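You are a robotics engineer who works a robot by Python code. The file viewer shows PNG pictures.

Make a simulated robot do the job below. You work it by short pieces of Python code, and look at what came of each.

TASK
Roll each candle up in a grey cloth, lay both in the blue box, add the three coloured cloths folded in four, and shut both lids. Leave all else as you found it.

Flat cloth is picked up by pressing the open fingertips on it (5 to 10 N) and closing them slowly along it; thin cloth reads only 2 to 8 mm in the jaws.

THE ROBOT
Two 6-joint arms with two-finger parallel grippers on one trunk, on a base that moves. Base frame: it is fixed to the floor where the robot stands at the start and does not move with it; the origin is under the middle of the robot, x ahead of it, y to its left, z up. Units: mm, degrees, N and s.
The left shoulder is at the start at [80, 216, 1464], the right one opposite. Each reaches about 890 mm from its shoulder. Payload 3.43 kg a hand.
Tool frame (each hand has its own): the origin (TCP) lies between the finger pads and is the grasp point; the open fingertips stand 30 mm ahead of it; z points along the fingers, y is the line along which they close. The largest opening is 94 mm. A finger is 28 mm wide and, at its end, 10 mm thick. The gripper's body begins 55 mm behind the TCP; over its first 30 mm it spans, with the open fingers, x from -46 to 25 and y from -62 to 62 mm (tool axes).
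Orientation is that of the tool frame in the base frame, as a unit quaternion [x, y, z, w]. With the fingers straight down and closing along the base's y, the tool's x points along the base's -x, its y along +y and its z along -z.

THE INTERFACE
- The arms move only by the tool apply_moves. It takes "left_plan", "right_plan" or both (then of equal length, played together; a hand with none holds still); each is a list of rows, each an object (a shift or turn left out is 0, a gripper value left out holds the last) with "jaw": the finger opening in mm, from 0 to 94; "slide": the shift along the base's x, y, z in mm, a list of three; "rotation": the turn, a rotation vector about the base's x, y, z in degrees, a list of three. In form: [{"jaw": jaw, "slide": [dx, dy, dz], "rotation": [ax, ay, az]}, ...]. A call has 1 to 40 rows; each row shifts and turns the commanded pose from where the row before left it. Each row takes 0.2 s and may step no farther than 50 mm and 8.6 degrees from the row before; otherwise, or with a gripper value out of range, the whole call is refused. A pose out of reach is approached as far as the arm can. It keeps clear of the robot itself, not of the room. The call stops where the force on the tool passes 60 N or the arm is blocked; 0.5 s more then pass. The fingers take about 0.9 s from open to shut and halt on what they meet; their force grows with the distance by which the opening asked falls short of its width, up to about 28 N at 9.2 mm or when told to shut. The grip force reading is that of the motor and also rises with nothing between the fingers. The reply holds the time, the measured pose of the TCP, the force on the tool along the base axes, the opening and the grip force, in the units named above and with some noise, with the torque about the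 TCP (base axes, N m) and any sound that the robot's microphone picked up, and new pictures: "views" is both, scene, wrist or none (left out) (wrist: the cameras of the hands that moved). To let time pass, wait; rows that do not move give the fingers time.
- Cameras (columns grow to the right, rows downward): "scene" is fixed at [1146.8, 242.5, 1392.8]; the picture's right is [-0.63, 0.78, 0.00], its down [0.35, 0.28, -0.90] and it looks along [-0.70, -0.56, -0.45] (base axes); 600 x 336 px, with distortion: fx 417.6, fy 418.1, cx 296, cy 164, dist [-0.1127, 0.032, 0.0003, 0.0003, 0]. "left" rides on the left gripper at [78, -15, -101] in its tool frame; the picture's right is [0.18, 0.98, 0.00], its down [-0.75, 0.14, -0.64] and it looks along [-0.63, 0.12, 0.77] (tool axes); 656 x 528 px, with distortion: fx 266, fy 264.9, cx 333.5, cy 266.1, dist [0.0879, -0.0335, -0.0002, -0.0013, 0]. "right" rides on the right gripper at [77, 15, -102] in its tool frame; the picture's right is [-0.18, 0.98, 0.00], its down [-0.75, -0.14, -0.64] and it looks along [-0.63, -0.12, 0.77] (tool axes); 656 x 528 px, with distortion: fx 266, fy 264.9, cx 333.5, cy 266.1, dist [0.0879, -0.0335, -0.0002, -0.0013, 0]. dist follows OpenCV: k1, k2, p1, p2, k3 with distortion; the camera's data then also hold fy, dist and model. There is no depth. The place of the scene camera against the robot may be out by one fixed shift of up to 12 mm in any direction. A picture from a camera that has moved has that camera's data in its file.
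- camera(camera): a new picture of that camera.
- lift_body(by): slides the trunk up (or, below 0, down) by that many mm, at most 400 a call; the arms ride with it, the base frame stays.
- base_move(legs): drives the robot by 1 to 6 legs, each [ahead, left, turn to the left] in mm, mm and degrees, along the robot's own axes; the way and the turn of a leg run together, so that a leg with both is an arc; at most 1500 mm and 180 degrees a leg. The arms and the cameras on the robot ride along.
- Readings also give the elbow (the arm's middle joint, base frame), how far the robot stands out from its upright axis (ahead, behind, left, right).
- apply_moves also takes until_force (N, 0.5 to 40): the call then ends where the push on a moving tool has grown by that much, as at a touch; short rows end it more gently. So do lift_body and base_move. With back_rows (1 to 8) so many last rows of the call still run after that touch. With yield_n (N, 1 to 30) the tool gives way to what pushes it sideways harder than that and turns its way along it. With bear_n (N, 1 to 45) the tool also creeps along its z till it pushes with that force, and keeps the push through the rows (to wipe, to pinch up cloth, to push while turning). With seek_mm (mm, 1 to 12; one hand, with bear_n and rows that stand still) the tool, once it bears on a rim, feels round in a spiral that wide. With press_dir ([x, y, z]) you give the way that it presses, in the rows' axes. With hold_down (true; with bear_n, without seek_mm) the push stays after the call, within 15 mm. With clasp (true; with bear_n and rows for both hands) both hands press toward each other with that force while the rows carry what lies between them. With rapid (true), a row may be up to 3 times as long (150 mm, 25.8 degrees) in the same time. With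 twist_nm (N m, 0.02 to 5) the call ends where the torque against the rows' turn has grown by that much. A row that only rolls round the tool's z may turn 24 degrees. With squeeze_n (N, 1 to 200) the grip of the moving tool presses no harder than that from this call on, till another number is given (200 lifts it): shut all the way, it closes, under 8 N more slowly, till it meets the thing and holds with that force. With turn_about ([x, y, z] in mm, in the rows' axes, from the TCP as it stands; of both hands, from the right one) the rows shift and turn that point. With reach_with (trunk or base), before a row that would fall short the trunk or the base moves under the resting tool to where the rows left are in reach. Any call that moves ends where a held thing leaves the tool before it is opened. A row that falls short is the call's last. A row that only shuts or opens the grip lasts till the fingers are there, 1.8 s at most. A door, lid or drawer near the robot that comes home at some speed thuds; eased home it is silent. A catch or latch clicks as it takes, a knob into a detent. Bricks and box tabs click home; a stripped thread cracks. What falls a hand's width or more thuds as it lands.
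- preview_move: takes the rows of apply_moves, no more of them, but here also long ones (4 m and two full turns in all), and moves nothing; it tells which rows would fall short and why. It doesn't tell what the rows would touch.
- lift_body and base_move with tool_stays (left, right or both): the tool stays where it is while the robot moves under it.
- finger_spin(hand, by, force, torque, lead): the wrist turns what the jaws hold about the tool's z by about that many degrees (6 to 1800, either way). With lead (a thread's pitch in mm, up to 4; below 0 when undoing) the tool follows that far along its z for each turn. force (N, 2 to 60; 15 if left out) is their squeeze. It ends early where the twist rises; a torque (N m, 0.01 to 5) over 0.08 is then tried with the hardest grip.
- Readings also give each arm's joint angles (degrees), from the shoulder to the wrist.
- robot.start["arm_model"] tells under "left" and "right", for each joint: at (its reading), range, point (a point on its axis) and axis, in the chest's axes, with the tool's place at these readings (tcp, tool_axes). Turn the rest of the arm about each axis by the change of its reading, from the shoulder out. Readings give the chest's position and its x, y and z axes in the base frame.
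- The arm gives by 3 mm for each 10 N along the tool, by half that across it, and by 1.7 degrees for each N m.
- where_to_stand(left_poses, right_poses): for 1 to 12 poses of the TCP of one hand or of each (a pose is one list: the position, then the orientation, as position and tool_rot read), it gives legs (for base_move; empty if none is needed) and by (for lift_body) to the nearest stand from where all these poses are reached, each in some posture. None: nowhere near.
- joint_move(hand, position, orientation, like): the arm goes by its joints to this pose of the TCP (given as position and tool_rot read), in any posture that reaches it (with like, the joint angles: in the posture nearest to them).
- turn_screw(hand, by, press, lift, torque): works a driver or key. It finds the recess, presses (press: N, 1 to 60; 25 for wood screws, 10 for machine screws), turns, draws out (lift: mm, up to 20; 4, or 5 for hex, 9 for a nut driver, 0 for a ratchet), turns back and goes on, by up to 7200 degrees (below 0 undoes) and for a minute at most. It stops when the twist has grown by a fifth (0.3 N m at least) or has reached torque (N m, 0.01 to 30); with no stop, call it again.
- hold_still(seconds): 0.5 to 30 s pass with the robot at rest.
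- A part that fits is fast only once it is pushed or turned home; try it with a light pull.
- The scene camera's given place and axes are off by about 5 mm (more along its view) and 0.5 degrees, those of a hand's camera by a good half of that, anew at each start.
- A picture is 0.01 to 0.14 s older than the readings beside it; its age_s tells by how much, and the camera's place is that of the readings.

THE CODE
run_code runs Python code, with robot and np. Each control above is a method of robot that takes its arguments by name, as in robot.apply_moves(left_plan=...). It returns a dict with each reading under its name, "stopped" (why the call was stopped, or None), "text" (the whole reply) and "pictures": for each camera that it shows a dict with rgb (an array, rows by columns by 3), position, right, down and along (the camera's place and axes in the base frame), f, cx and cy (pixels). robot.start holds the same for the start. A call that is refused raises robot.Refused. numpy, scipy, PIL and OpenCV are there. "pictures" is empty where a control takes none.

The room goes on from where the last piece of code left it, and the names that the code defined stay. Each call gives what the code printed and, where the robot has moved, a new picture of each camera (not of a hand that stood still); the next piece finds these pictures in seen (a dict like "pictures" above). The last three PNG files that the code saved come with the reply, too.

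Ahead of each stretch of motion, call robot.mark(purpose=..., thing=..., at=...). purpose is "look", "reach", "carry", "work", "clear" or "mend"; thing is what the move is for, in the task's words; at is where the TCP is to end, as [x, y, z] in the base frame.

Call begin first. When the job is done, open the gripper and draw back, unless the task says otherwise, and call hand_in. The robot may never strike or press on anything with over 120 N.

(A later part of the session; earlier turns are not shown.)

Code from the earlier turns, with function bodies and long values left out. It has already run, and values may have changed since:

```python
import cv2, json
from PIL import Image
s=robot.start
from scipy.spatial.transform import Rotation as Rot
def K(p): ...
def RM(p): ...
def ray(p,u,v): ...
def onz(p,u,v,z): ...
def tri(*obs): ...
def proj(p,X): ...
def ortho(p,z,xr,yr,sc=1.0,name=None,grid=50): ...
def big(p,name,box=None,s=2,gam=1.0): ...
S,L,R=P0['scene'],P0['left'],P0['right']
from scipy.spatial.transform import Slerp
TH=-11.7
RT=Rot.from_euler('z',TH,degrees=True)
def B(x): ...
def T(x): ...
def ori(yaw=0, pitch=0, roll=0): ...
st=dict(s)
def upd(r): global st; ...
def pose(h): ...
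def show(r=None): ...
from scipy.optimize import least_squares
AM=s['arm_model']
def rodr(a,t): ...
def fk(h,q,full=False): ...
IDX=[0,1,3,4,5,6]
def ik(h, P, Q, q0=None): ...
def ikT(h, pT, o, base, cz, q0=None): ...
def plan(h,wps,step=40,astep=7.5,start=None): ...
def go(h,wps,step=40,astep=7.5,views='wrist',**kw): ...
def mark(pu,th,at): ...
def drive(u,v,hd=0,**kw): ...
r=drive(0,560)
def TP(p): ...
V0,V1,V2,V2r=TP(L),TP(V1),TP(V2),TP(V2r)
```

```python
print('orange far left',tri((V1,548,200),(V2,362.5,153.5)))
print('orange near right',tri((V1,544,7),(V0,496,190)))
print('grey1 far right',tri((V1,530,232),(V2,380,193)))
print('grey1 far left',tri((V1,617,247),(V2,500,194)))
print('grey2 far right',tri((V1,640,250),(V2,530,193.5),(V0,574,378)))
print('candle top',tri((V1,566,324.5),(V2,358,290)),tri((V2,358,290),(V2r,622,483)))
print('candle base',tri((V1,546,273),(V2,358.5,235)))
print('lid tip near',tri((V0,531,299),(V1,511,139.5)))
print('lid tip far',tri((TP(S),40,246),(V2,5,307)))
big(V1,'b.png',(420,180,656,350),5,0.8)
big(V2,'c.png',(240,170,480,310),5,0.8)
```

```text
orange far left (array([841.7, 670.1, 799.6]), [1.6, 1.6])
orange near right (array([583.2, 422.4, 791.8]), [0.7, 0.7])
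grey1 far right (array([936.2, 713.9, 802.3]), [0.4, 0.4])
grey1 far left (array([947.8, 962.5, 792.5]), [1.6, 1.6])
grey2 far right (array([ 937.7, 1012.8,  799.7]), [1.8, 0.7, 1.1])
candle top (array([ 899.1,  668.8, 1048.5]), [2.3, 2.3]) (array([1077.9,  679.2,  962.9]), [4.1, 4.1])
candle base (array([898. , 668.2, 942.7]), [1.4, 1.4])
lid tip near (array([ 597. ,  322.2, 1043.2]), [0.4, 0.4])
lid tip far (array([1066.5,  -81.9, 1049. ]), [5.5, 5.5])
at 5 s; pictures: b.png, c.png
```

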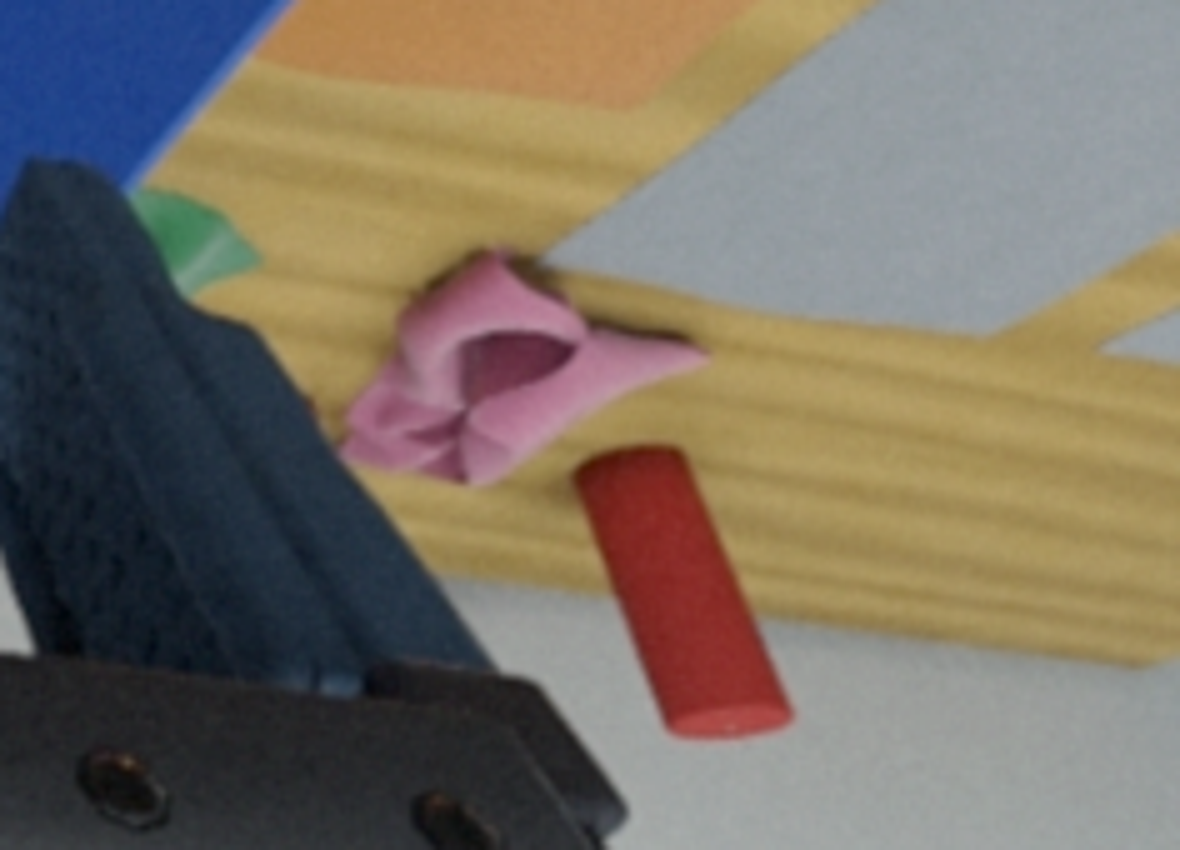

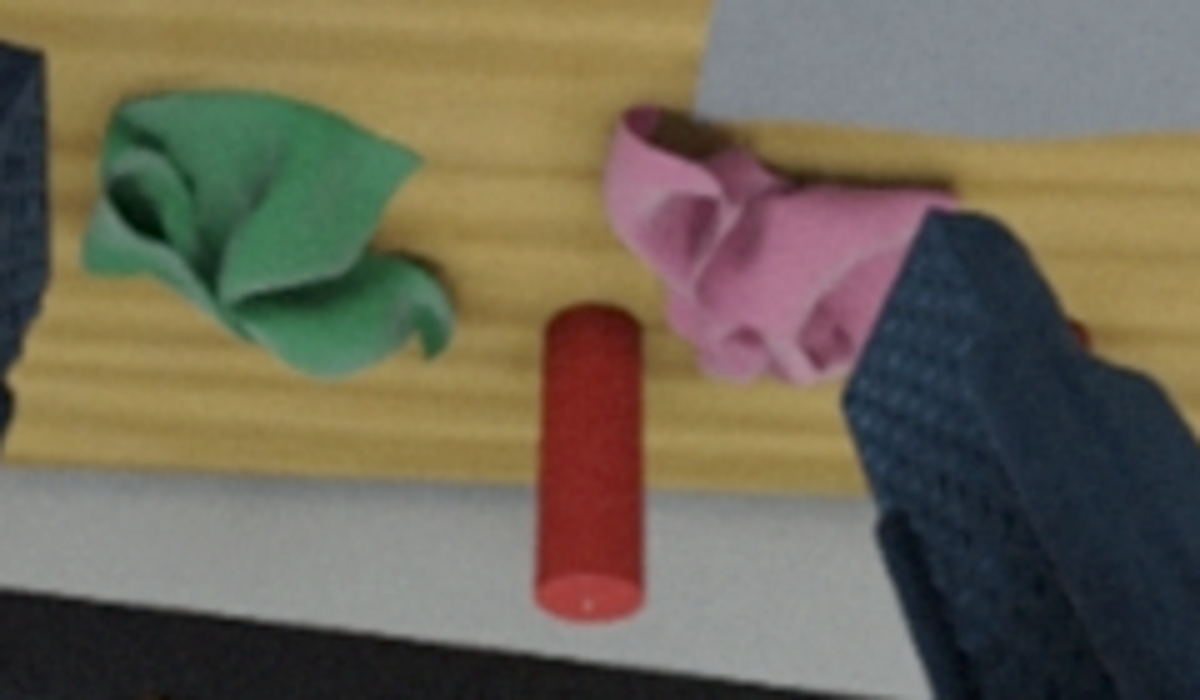

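```python
ZT=798
def cyl(p,ub,vb,ut,vt,ul,vl,ur,vr):
    pass
print('c1 base near edge',onz(V2,358.7,230.5,ZT),'sides',onz(V2,349,235,ZT),onz(V2,368.5,235,ZT))
print('c2 base sides',onz(V1,535.2,274.5,ZT),onz(V1,557,272,ZT))
for z in(930,940,950,960): print(z,onz(V2,357.7,290,z).round(),onz(V1,566,324.3,z).round(), np.linalg.norm(onz(V2,347,289.5,z)-onz(V2,368.8,289.8,z)).round(1))
a=ortho(V0,ZT,(450,1350),(-200,1550),0.75,None);b=ortho(V1,ZT,(450,1350),(-200,1550),0.75,None)
Image.fromarray(np.vstack([a,b])).save('o1.png')
ortho(V2,ZT,(450,1350),(-200,1550),0.75,'o2.png')
SR=TP(S);R0=TP(R)
print('box: floor corners',onz(V0,170,91,ZT+4).round(),onz(V0,391,186,ZT+4).round(),onz(V1,336,238,ZT+4).round(),onz(SR,315.5,261,ZT+4).round())
print('rim near left',tri((V0,419,195),(V1,418,33)))
print('rim far left',[onz(V1,335,268,z).round() for z in(900,910,920)])
print('lid far tip',onz(V1,347,300,1045))
print('edge',onz(R0,336,222,ZT),onz(R0,640,221,ZT),onz(V2r,57,300,ZT),onz(V2r,650,210,ZT))
```

```text
c1 base near edge [1073.20126155  676.5796338   798.        ] sides [1093.90013781  651.90579843  798.        ] [1091.23276884  703.53707206  798.        ]
c2 base sides [1114.55391895  888.76140647  798.        ] [1085.62329522  931.09635221  798.        ]
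930 [1157.  680.  930.] [1154.  974.  930.] 56.8
940 [1135.  679.  940.] [1132.  948.  940.] 54.9
950 [1114.  678.  950.] [1110.  922.  950.] 53.0
960 [1093.  677.  960.] [1088.  895.  960.] 51.1
box: floor corners [631. -36. 802.] [632. 266. 802.] [1075.  268.  802.] [586. -53. 802.]
rim near left (array([599.2, 265.8, 898. ]), [0.2, 0.2])
rim far left [array([1068.,  270.,  900.]), array([1050.,  267.,  910.]), array([1033.,  264.,  920.])]
lid far tip [ 922.04850503  273.55313256 1045.        ]
edge [ 555.73404752 -235.28113665  798.        ] [550.93822694 142.09111726 798.        ] [ 559.43340917 -226.59314551  798.        ] [552.66294862 601.44684933 798.        ]
at 5 s; pictures: o1.png, o2.png
```

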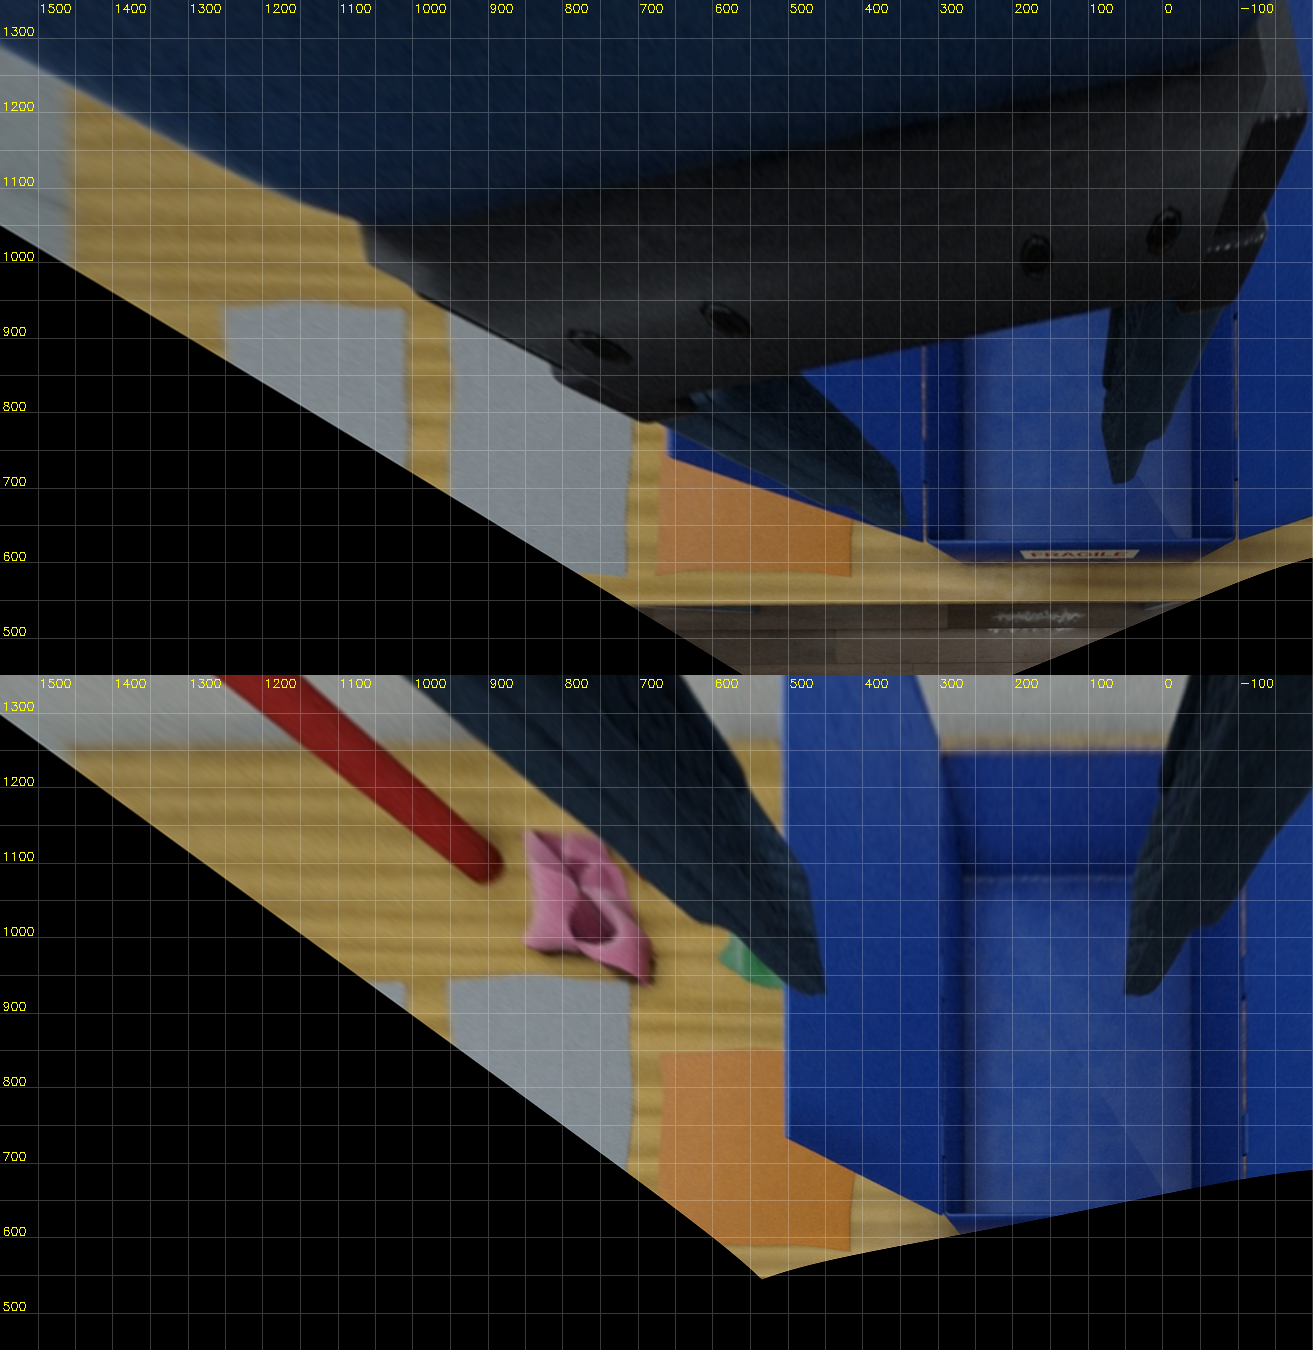

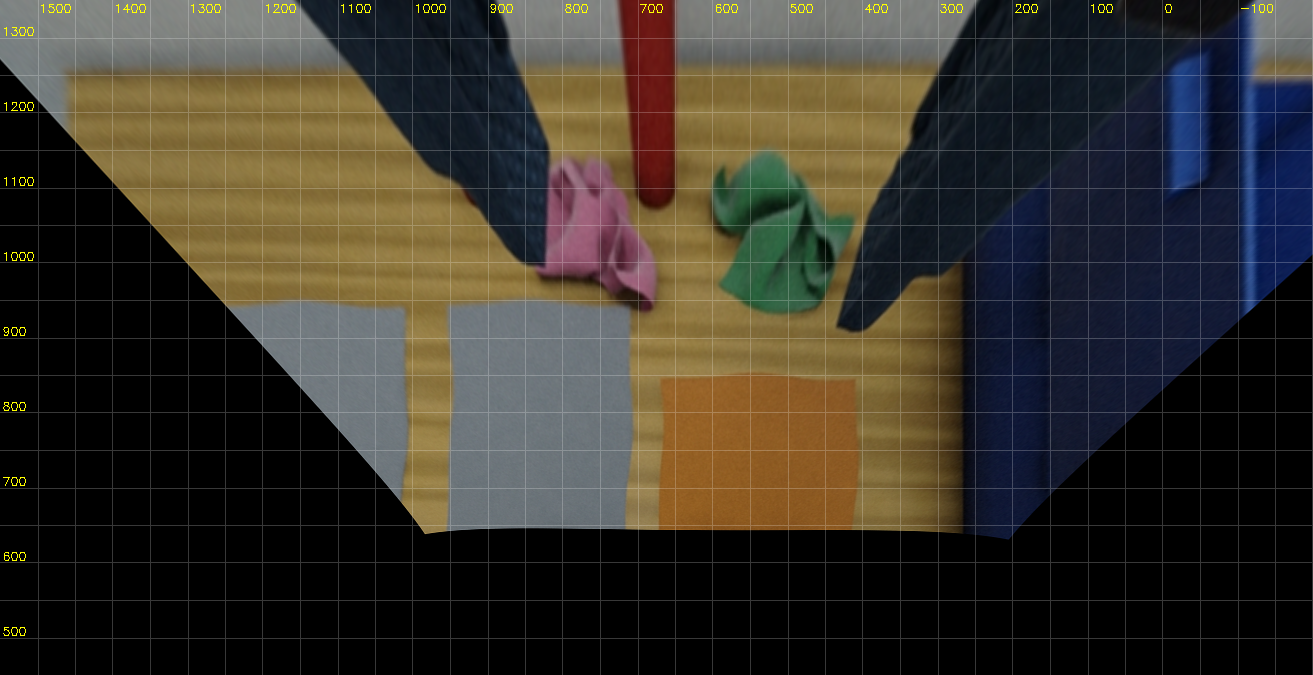

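```python
def ony(p,u,v,y):
    o,d=ray(p,u,v); return (o+d*(y-o[1])/d[1]).round()
print('column',ony(S,458,288,0),ony(S,484,150,0),'front wire?',ony(S,457,335,0),ony(S,484,140,0))
for z in(150,200,250): print(z,[onz(S,u,v,z).round()[:2].tolist() for u,v in((502,302),(402,272),(440,263),(486,280),(518,335))])
cz=1400
def chk(h,p,o,base,czs=(1250,1300,1350,1400,1464,1500),q0=None):
    for c in czs:
        q,e=ikT(h,p,o,base,c,q0); print('   ',c,q[IDX],e)
print('pick');chk('right',[1092,908,900],ori(0,60),(260,1100))
print('place');chk('right',[730,1110,840],ori(-90,0,30),(260,1100))
print('pinch L');chk('left',[610,1200,828],ori(-90,0),(260,1100))
print('palm');chk('right',[720,1131,870],ori(0,65),(260,1100))
print('palm L');chk('left',[720,1131,870],ori(0,65),(260,1100))
print('palm L camera up');chk('left',[720,1131,870],ori(180,65),(260,1100),q0=[-20,20,0,90,0,-40,170]);chk('left',[720,1131,870],ori(180,65),(260,1100),q0=[-20,20,0,90,0,-40,-170])
```

```text
column [-95.   0. 333.] [ -5.   0. 914.] front wire? [-341.    0. -139.] [ 21.   0. 953.]
150 [[-339.0, 136.0], [-257.0, -280.0], [-420.0, -168.0], [-433.0, 41.0], [-198.0, 235.0]]
200 [[-279.0, 141.0], [-200.0, -259.0], [-357.0, -151.0], [-370.0, 49.0], [-144.0, 235.0]]
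250 [[-219.0, 145.0], [-144.0, -238.0], [-294.0, -135.0], [-306.0, 57.0], [-90.0, 236.0]]
pick
    1250 [ -2.4  38.7  60.   -3.2 -38.8   3.7] 0.0
    1300 [ -2.4  39.3  50.1  -4.1 -29.4   4.8] 0.0
    1350 [ -2.4  43.   33.9  -6.9 -17.1   7.8] 0.0
    1400 [ -2.3  49.5  12.5 -41.3  -2.9  42.5] 15.3
    1464 [  -2.3   45.7   12.5 -117.3   -2.   118.5] 53.3
    1500 [ -2.2  43.7  12.4  35.1   2.8 -33.9] 76.1
place
    1250 [ -17.5   11.9  105.7   29.7 -105.6  118.7] 0.0
    1300 [-17.5   9.6  99.4  28.8 -98.  114.4] 0.0
    1350 [-17.5   8.5  91.8  28.5 -90.4 110.2] 0.0
    1400 [-17.5   8.6  82.6  28.8 -82.5 105.9] 0.0
    1464 [-17.5  10.9  67.9  30.2 -71.6  99.6] 0.0
    1500 [-17.5  13.6  57.2  31.8 -64.8  95.2] 0.0
pinch L
    1250 [ -23.2   -8.6  128.     0.  -115.   -66.8] 32.1
    1300 [ -23.2   -7.5  121.8    0.  -114.3  -66.8] 0.0
    1350 [ -23.2   -9.3  114.3    0.  -105.   -66.8] 0.0
    1400 [-23.2  -9.9 105.8   0.  -96.  -66.8] 0.0
    1464 [-23.2  -8.8  93.2   0.  -84.5 -66.8] 0.0
    1500 [-23.2  -7.2  85.    0.  -77.8 -66.8] 0.0
palm
    1250 [-51.7  -5.5 114.9 -50.6 -67.1  53.5] 0.0
    1300 [-51.7  -6.6 107.  -54.  -61.6  61.4] 0.0
    1350 [-51.7  -6.5  97.9 -58.5 -56.6  70.1] 0.0
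    1400 [-51.7  -5.2  87.4 -64.2 -52.2  80. ] 0.0
    1464 [-51.7  -1.3  71.1 -74.1 -47.7  95.2] 0.0
    1500 [-51.8   2.3  59.4 -81.5 -46.  106. ] 0.0
palm L
    1250 [-43.5 -12.8 121.7 -45.5 -61.   48.1] 0.0
    1300 [-43.5 -13.9 113.6 -49.8 -54.8  56.2] 0.0
    1350 [-43.5 -13.7 104.5 -55.3 -49.4  65.2] 0.0
    1400 [-43.5 -12.3  94.1 -62.4 -44.7  75.6] 0.0
    1464 [-43.5  -8.6  78.5 -74.6 -40.3  92. ] 0.0
    1500 [-43.5  -5.3  67.8 -83.4 -38.9 103.4] 0.0
palm L camera up
    1250 [-13.5 -21.  125.    9.  -36.7 172. ] 122.7
    1300 [-14.2 -21.3 116.1  10.4 -27.6 172. ] 119.2
    1350 [-15.1 -20.2 106.2  11.7 -18.6 172. ] 115.4
    1400 [-16.4 -17.9  95.   13.3  -9.5 172. ] 111.0
    1464 [-43.5  -8.6  78.5 105.4  40.3  92. ] 0.0
    1500 [-43.5  -5.3  67.8  96.6  38.9 103.4] 0.0
    1250 [ -43.5  -12.8  121.7  -45.5  -61.  -131.9] 0.0
    1300 [ -43.5  -13.9  113.6  -49.8  -54.8 -123.8] 0.0
    1350 [ -43.5  -13.7  104.5  -55.3  -49.4 -114.8] 0.0
    1400 [ -43.5  -12.3   94.1  -62.5  -44.7 -104.4] 0.0
    1464 [-43.5  -8.6  78.5 -74.6 -40.3 -88. ] 0.0
    1500 [-43.5  -5.3  67.8 -83.4 -38.9 -76.6] 0.0
at 5 s; pictures: none, as the robot has not moved
```

```python
def cam(h): return TP(robot.camera(camera=h)['pictures'][h])
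mark('reach','candle',[658,762,999])
r=drive(260,1085)
A1,A1r=cam('left'),cam('right')
r=upd(robot.lift_body(by=-110)); show(r)
A2,A2r=cam('left'),cam('right')
a=ortho(A1r,ZT,(520,1280),(400,1400),0.9,None);b=ortho(A1,ZT,(800,1280),(400,1400),0.9,None)
Image.fromarray(np.vstack([a,b])).save('o1.png')
big(A1r,'b.png',None,1.5)
```

```text
t 8.9 stopped None
  left T [ 884.5 1161.  1159.8] z [ 0.34 -0.07 -0.94] y [ 0.21  0.98 -0.  ] F [-1.1  1.   0.1] w 94.0 g 0.0 q [-14.9, 32.5, 0.0, 97.1, -1.3, -109.4, 2.6]
  right T [652.5 759.8 999.1] z [ 0. -0. -1.] y [ 0.01  1.   -0.  ] F [ 2.  -0.4  0.7] w 94.0 g 0.1 q [19.4, -0.6, 0.0, 116.0, 0.0, -115.2, -19.4]
  base T [ 258.4 1091.6] -0.4 chest z 1464.2
t 10.8 stopped None
  left T [ 883.8 1159.7 1050.6] z [ 0.34 -0.07 -0.94] y [0.21 0.98 0.  ] F [-1.  -0.3 -0.2] w 94.0 g 0.0 q [-14.9, 32.5, 0.0, 97.2, -1.3, -109.5, 2.6]
  right T [652.3 758.5 889.8] z [ 0. -0. -1.] y [ 0.01  1.   -0.  ] F [ 0.3 -1.8  1. ] w 94.0 g 0.0 q [19.4, -0.5, 0.0, 116.1, 0.0, -115.3, -19.4]
  base T [ 258.5 1091.4] -0.4 chest z 1353.9
at 11 s; pictures: scene, right, left, o1.png, b.png
```

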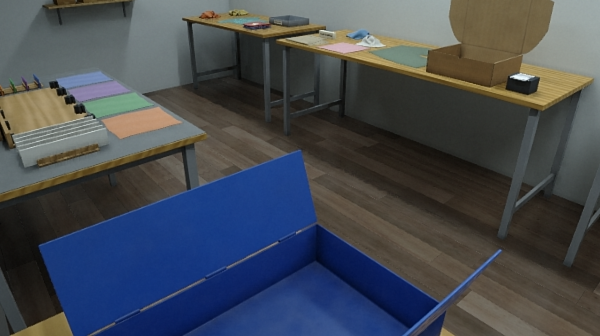

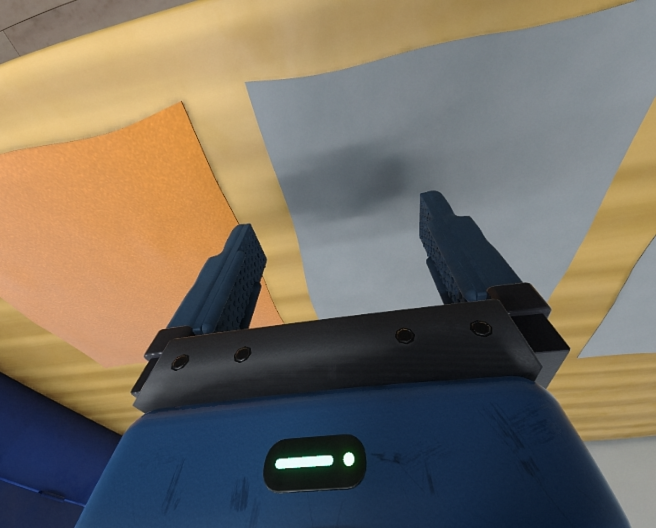

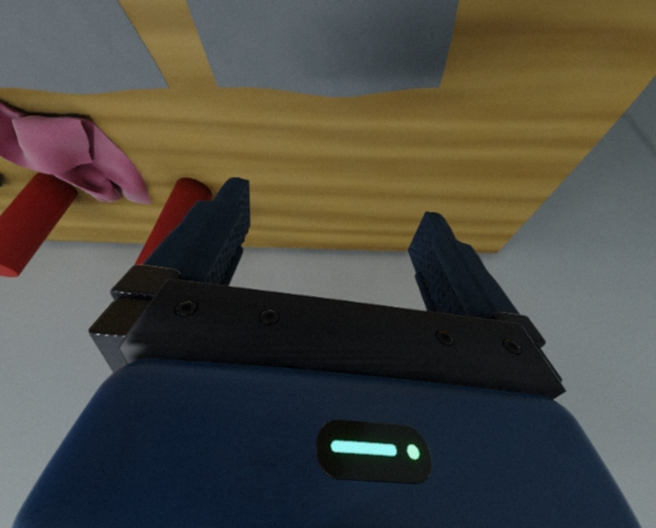

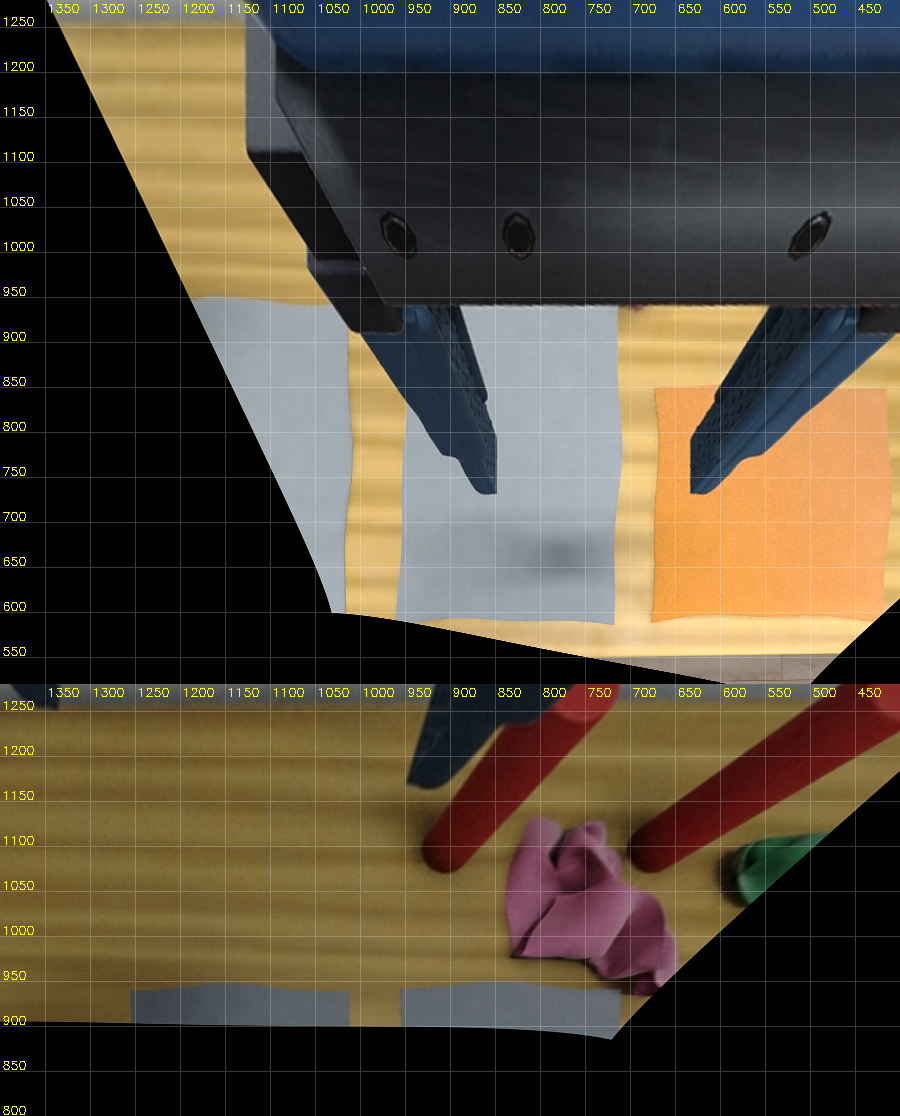

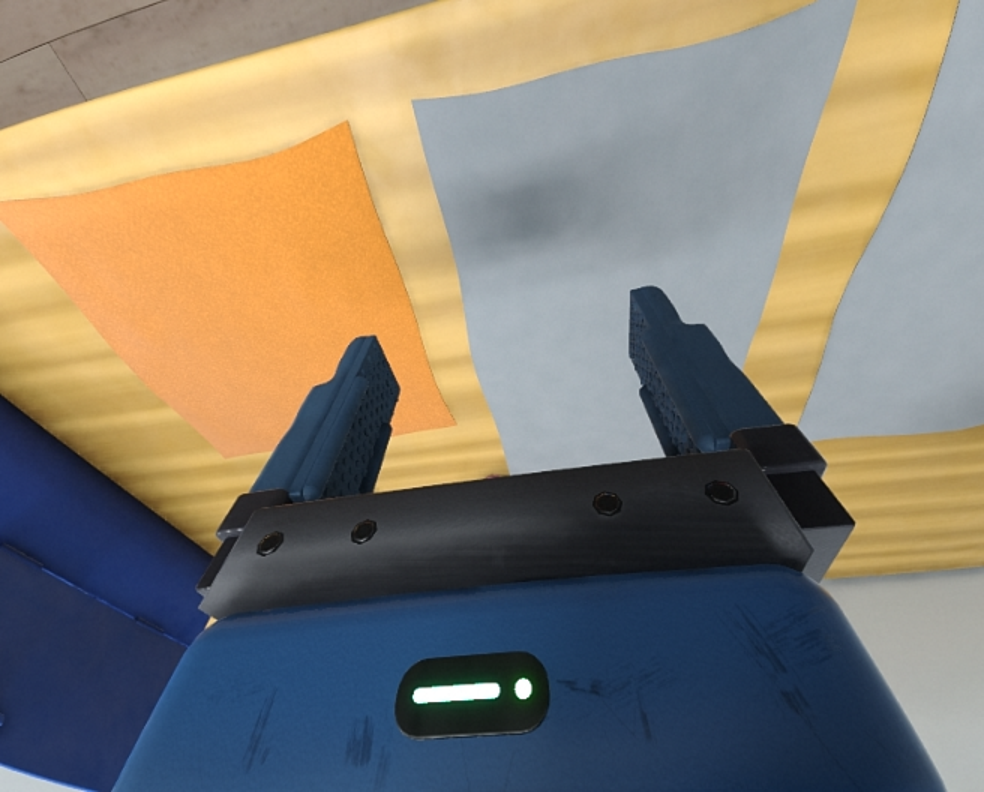

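```python
def plan2(Lw,Rw,step=40,astep=7.5):
    cur={'left':pose('left'),'right':pose('right')}; W={'left':Lw,'right':Rw}; out={h:[] for h in W if W[h]}
    N=max(len(W[h]) for h in out)
    for i in range(N):
        seg={};n=1
        for h in out:
            w=W[h][i] if i<len(W[h]) else None
            p,q=cur[h]
            if w is None: seg[h]=(np.zeros(3),np.zeros(3),None); continue
            P=B(w[0]) if w[0] is not None else p;Q=w[1] if w[1] is not None else q; sp=w[3] if len(w)>3 else step
            rv=(Q*q.inv()).as_rotvec(degrees=True)
            n=max(n,int(np.ceil(max(np.linalg.norm(P-p)/sp,np.linalg.norm(rv)/astep)-1e-6)))
            seg[h]=(P-p,rv,w[2]);cur[h]=(P,Q)
        for h in out:
            d,rv,j=seg[h]
            for k in range(n):
                r=dict(slide=(d/n).tolist(),rotation=(rv/n).tolist())
                if j is not None: r['jaw']=float(j)
                out[h].append(r)
    return {h+'_plan':v for h,v in out.items()}
PIC={}
def run(pl,views='wrist',**kw):
    r=upd(robot.apply_moves(**pl,views=views,**kw)); show(r)
    for k,p in r['pictures'].items(): PIC[k]=TP(p)
    return r
def go2(Lw,Rw,step=40,astep=7.5,check=True,**kw):
    pl=plan2(Lw,Rw,step,astep)
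    if check:
        t=robot.preview_move(**pl)['text']
        if 'fall short' in t and 'would fall short' in t: print('PREVIEW:',t); return None
    return run(pl,**kw)
Lw=[([740,1250,1000],ori(-45,10),None),([640,1300,950],ori(-90,0),40)]
Rw=[([800,850,950],ori(0,28),None),([1005,906,965],ori(0,55),None)]
print(robot.preview_move(**plan2(Lw,Rw))['text'])
mark('reach','candle',[1005,906,965])
r=go2(Lw,Rw)
```

```text
left hand would fall short: row 2, 3, 4, 5, 6, 7, 8, 9, 10, 11, 12 (row 2: joint 5 at its end (1 is at the shoulder); short by 11.0 mm and 2.0 degrees; the last pose is in reach with the trunk moved by 100.0 mm; with reach_with the robot looks for a place from which the rows are in reach)
PREVIEW: left hand would fall short: row 2, 3, 4, 5, 6, 7, 8, 9, 10, 11, 12 (row 2: joint 5 at its end (1 is at the shoulder); short by 11.0 mm and 2.0 degrees; the last pose is in reach with the trunk moved by 100.0 mm; with reach_with the robot looks for a place from which the rows are in reach)
at 11 s; pictures: scene
```

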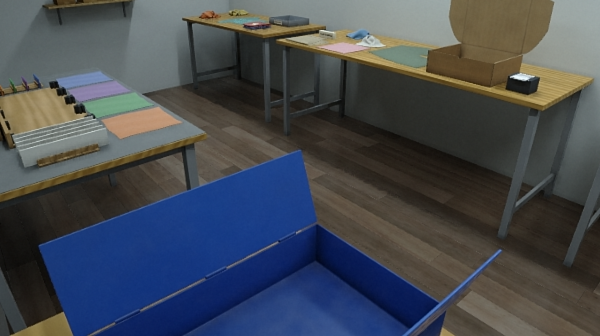

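```python
r=go2(None,Rw)
```

```text
t 13.6 stopped None
  left T [ 883.7 1159.6 1050.5] z [ 0.34 -0.07 -0.94] y [0.21 0.98 0.  ] F [-1.  -0.1 -0.6] w 94.0 g 0.0 q [-14.9, 32.5, 0.0, 97.1, -1.3, -109.5, 2.6]
  right T [1004.1  906.1  964.2] z [ 0.82  0.   -0.57] y [0. 1. 0.] F [-0.5 -2.6  1.3] w 94.0 g 0.0 q [-4.2, 24.7, 0.0, 79.3, -4.2, -49.2, 5.2]
  base T [ 258.4 1091.4] -0.4 chest z 1353.9
at 14 s; pictures: scene, right
```

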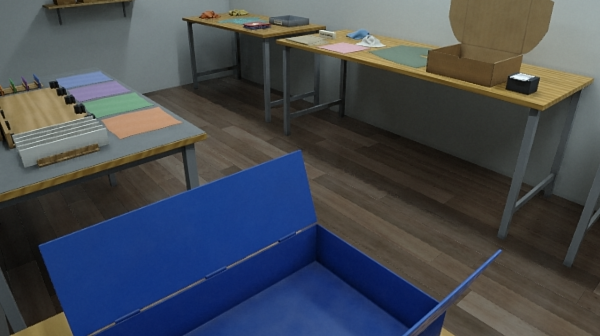

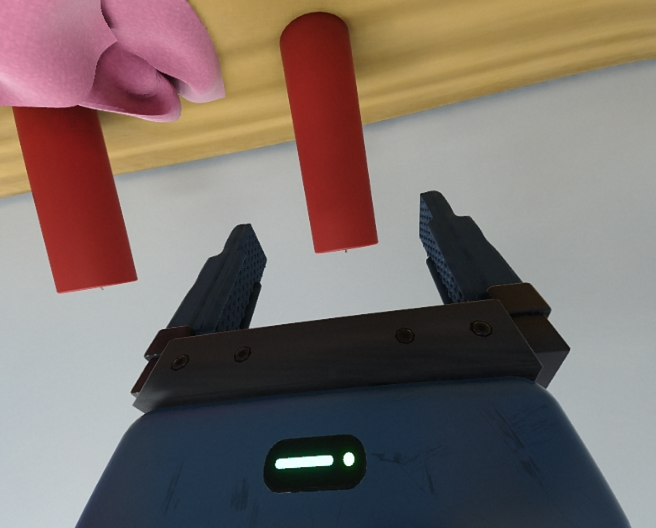

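```python
p=PIC['right']
print(tri((p,346,248.5),(V1,566,324.3)), tri((p,101.5,287),(V2,357.7,290)))
def drawpts(p,X,name,s=2,box=None):
    im=cv2.resize(p['rgb'],None,fx=s,fy=s,interpolation=cv2.INTER_CUBIC)
    for u,v in proj(p,X): cv2.circle(im,(int((u+.5)*s),int((v+.5)*s)),2,(0,255,0),-1)
    Image.fromarray(im).save(name)
t=np.linspace(0,2*np.pi,24)
X=np.vstack([np.c_[1096+26*np.cos(t),c+26*np.sin(t),np.full(24,z)] for c in(906,677) for z in(798,957)])
drawpts(p,X,'b.png')
```

```text
(array([1095.1,  905.1,  960.1]), [3.5, 3.5]) (array([1100.1,  679.3,  961.1]), [4.5, 4.5])
at 14 s; pictures: b.png
```

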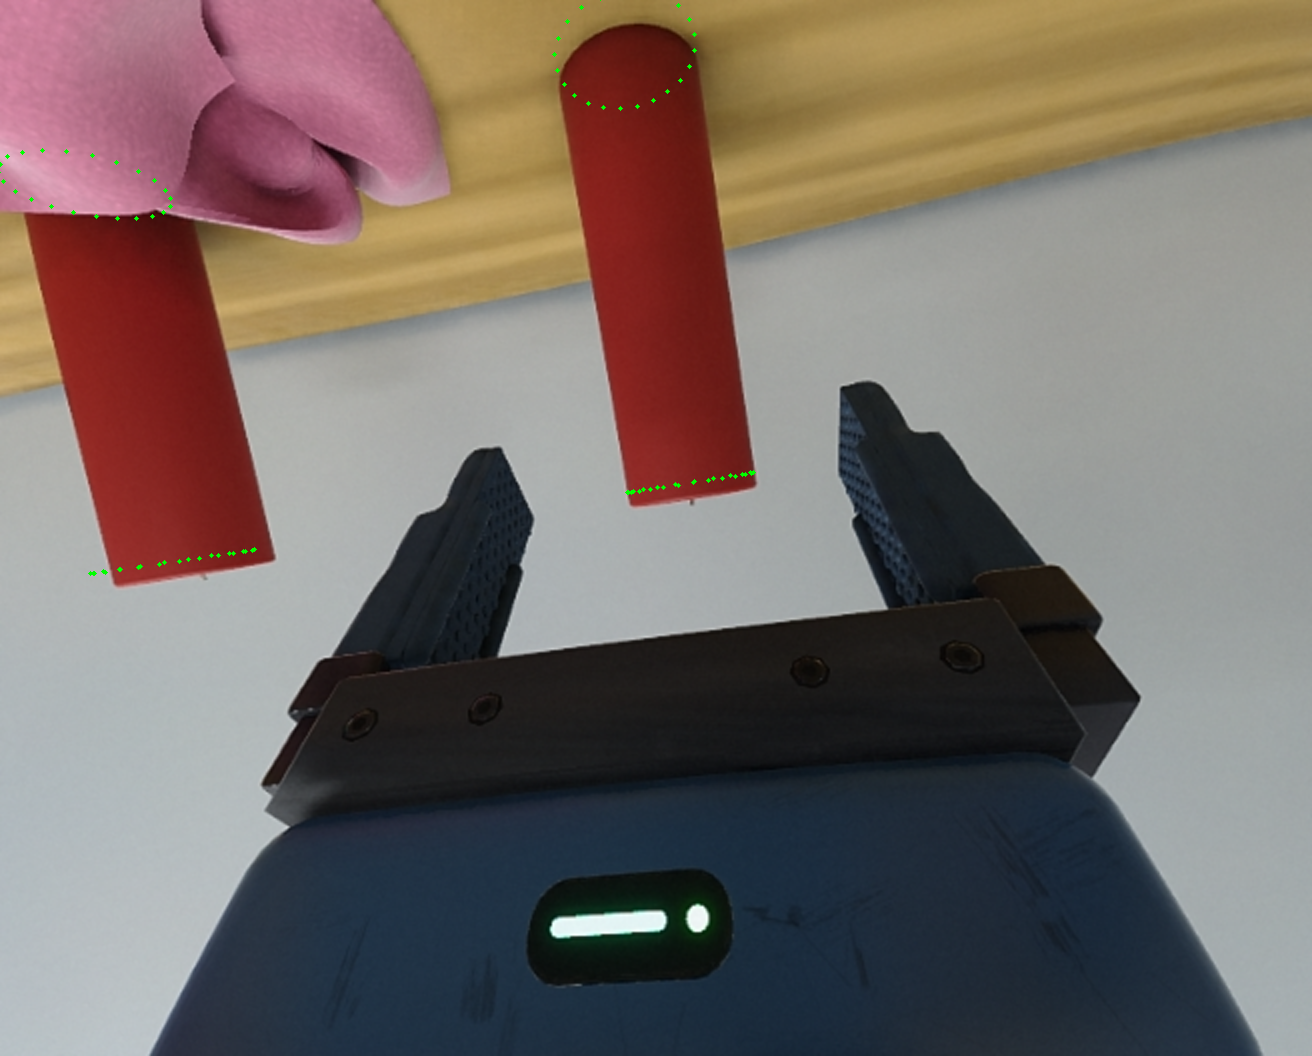

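```python
mark('reach','candle',[1085,906,920])
r=go2(None,[([1060,906,932],ori(0,55),80,25),([1085,906,920],ori(0,55),None,15),(None,None,40)],squeeze_n=22)
```

```text
t 16.1 stopped None
  left T [ 883.9 1160.  1050.4] z [ 0.34 -0.07 -0.94] y [0.21 0.98 0.  ] F [-1.4  0.1 -1. ] w 94.0 g 0.1 q [-14.9, 32.6, 0.0, 97.1, -1.3, -109.5, 2.6]
  right T [1085.4  905.8  919.9] z [ 0.82 -0.   -0.58] y [ 0.  1. -0.] F [-0.2 -1.7  0.8] w 57.4 g 22.2 q [-3.7, 42.7, 0.0, 40.5, -6.1, -28.7, 7.2]
  base T [ 258.4 1091.4] -0.4 chest z 1353.9
at 16 s; pictures: scene, right
```

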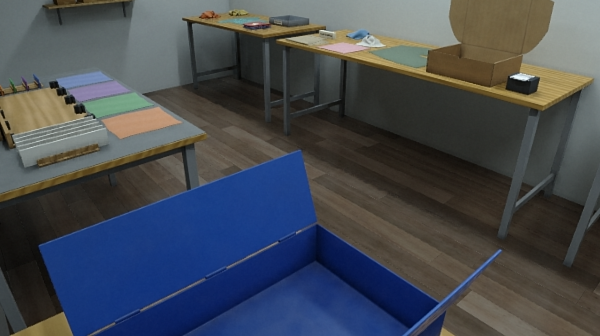

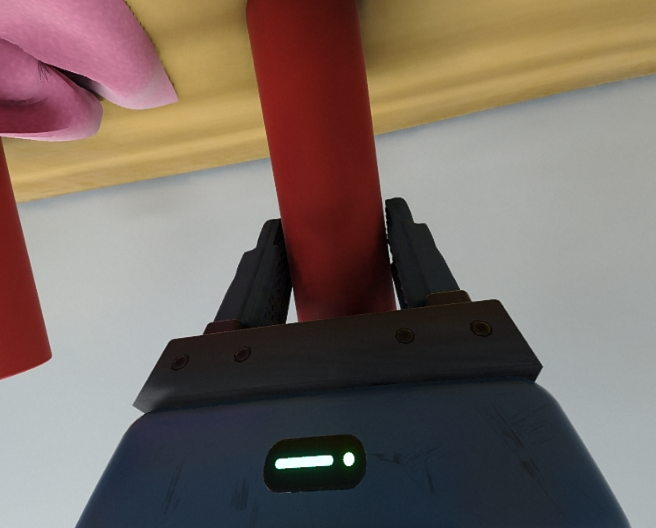

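```python
r=robot.camera(camera='right'); print(r.keys()); p2=TP(r['pictures']['right'])
def sil(p,rows,c0):
    a=p['rgb'].astype(int); m=(a[...,0]>1.9*a[...,1])&(a[...,0]>1.9*a[...,2])&(a[...,0]>30); out=[]
    for v in rows:
        if not m[v,c0(v)]: continue
        l=c0(v)
        while m[v,l-1]: l-=1
        h=c0(v)
        while m[v,h+1]: h+=1
        out+=[(l-.5,v),(h+.5,v)]
    return out
obs=[(p,uv) for uv in sil(p,range(50,235,15),lambda v:int(315+(v-40)*.15))]+[(p2,uv) for uv in sil(p2,range(10,200,15),lambda v:int(305+v*.12))]+[(A1,uv) for uv in []]
def f(x):
    res=[]
    for pp,(u,v) in obs:
        o,d=ray(pp,u,v); n=np.array([d[1],-d[0]])/np.hypot(d[0],d[1]); res.append(abs(n@(x[:2]-o[:2]))-x[2])
    return res
x=least_squares(f,[1096,906,27]); print(x.x,np.std(x.fun))
big(p2,'b.png',(180,130,500,350),4,0.7)
```

```text
dict_keys(['stopped', 'text', 'taken', 'pictures'])
[1100.46378178  905.72503339   26.28920566] 0.2739899769535381
at 16 s; pictures: b.png
```

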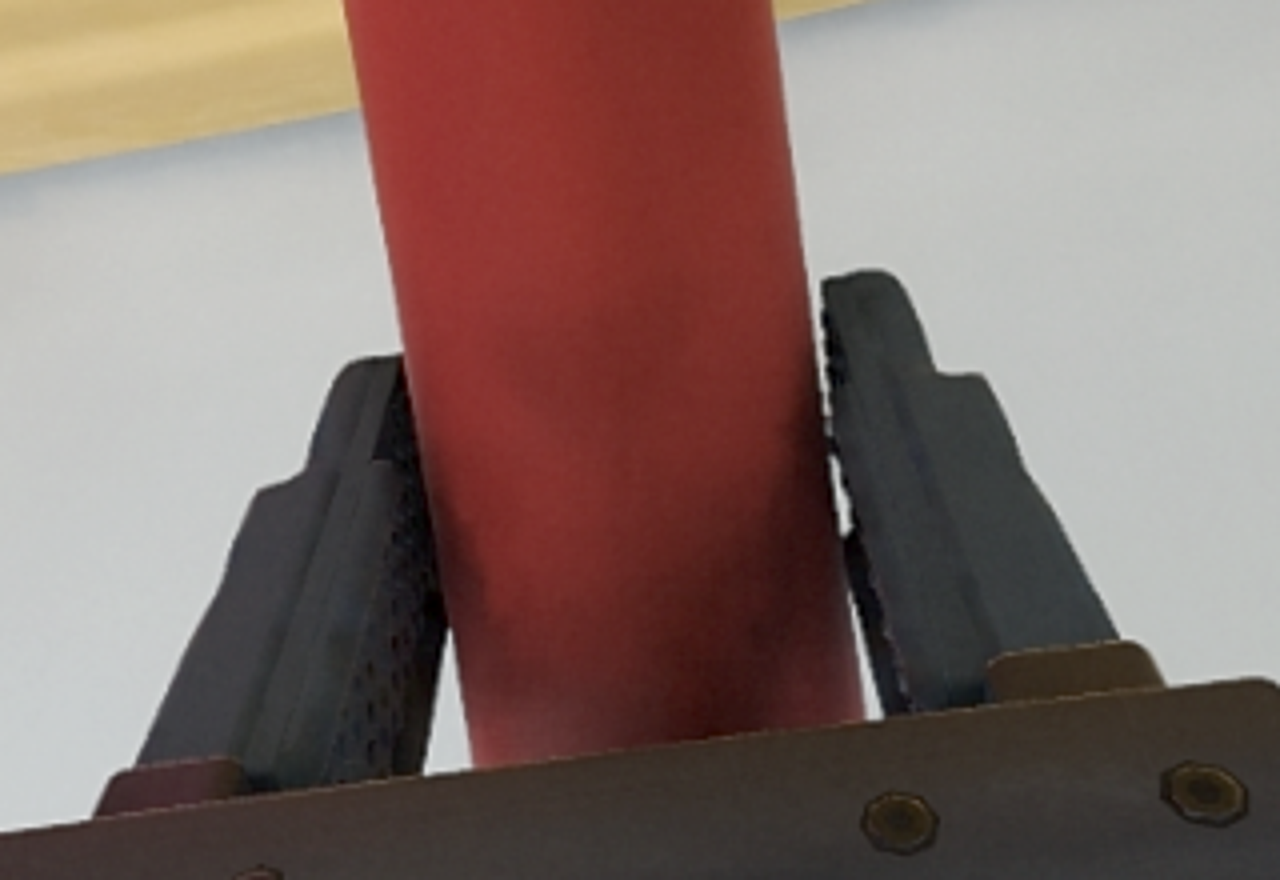

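```python
mark('carry','candle',[730,1093,845])
r=upd(robot.lift_body(by=90)); show(r)
o0=ori(0,55);o1=ori(-90,0,35);om=Slerp([0,1],Rot.concatenate([o0,o1]))
Lw=[([780,1270,1040],ori(-45,10,-5),None),([680,1340,950],ori(-90,0,-10),40)]
Rw=[([900,990,970],om(0.5),None),([730,1093,875],o1,None)]
r=go2(Lw,Rw,step=32,astep=7)
```

```text
t 17.8 stopped None
  left T [ 884.7 1159.  1139.3] z [ 0.34 -0.07 -0.94] y [0.21 0.98 0.  ] F [-1.2  0.6 -0.6] w 94.0 g 0.0 q [-15.0, 32.5, 0.0, 97.1, -1.3, -109.4, 2.7]
  right T [1085.9  905.4 1009. ] z [ 0.81 -0.   -0.58] y [ 0.  1. -0.] F [-1.  -2.  -1.9] w 57.3 g 22.0 q [-3.6, 42.7, 0.0, 40.6, -6.0, -28.8, 7.2]
  base T [ 258.4 1091.4] -0.4 chest z 1443.8
t 21.9 stopped None
  left T [ 678.7 1340.9  950.6] z [ 0.   -0.18 -0.98] y [ 1. -0.  0.] F [ 1.1 -1.2  1.2] w 40.0 g 0.1 q [12.4, 0.0, 0.0, 109.6, 10.6, -111.1, -98.6]
  right T [ 728.6 1093.7  875.8] z [-0.    0.56 -0.83] y [ 1. -0. -0.] F [ 1.  -0.6 -0.5] w 57.3 g 22.1 q [-15.3, 8.7, 0.0, 79.7, 33.7, -80.2, 101.5]
  base T [ 258.4 1091.4] -0.4 chest z 1443.8
at 23 s; pictures: scene, right, left
```

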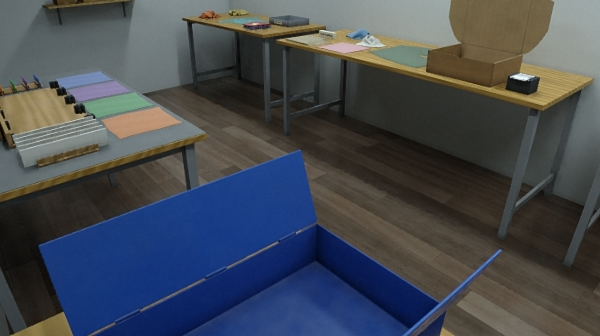

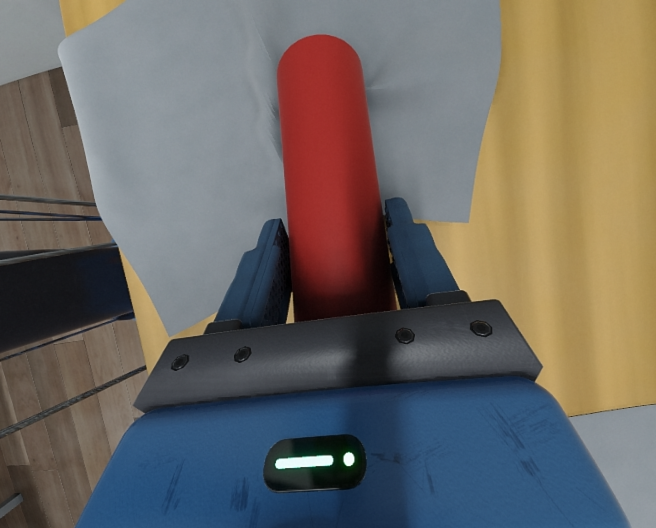

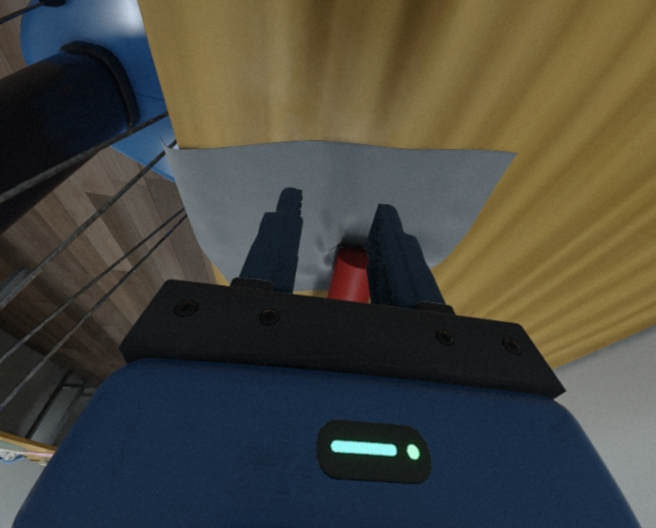

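```python
pr,pl=PIC['right'],PIC['left']
a=ortho(pr,800,(480,1000),(950,1400),1.4,None);b=ortho(pl,800,(480,1000),(950,1400),1.4,None)
Image.fromarray(np.hstack([a,b])).save('o1.png')
big(pr,'b.png',(180,0,500,340),3,0.8)
big(pl,'c.png',(270,170,450,320),5,0.7)
ob=[(pr,uv) for uv in sil(pr,range(75,200,10),lambda v:int(318+v*.07))]+[(pr,uv) for uv in sil(pr,range(200,300,20),lambda v:int(318+v*.07))]
def f(x):
    c=np.array([x[0],1100,x[1]]);a=np.array([x[2],1,x[3]]);res=[]
    for pp,(u,v) in ob:
        o,d=ray(pp,u,v); n=np.cross(d,a);n/=np.linalg.norm(n); res.append(abs(n@(c-o))-26.3)
    return res
x=least_squares(f,[730,860,0,0],loss='soft_l1'); print(x.x,np.degrees(np.arctan(x.x[3])),np.std(x.fun))
print(onz(pr,318,35,800),onz(pr,318,35,850))
```

```text
[ 7.27595809e+02  8.50569476e+02  3.02022834e-02 -2.83451517e-01] -15.825461973290897 1.893562038947934
[ 732.15134899 1240.87270728  800.        ] [ 734.74119401 1206.07352012  850.        ]
at 23 s; pictures: o1.png, b.png, c.png
```

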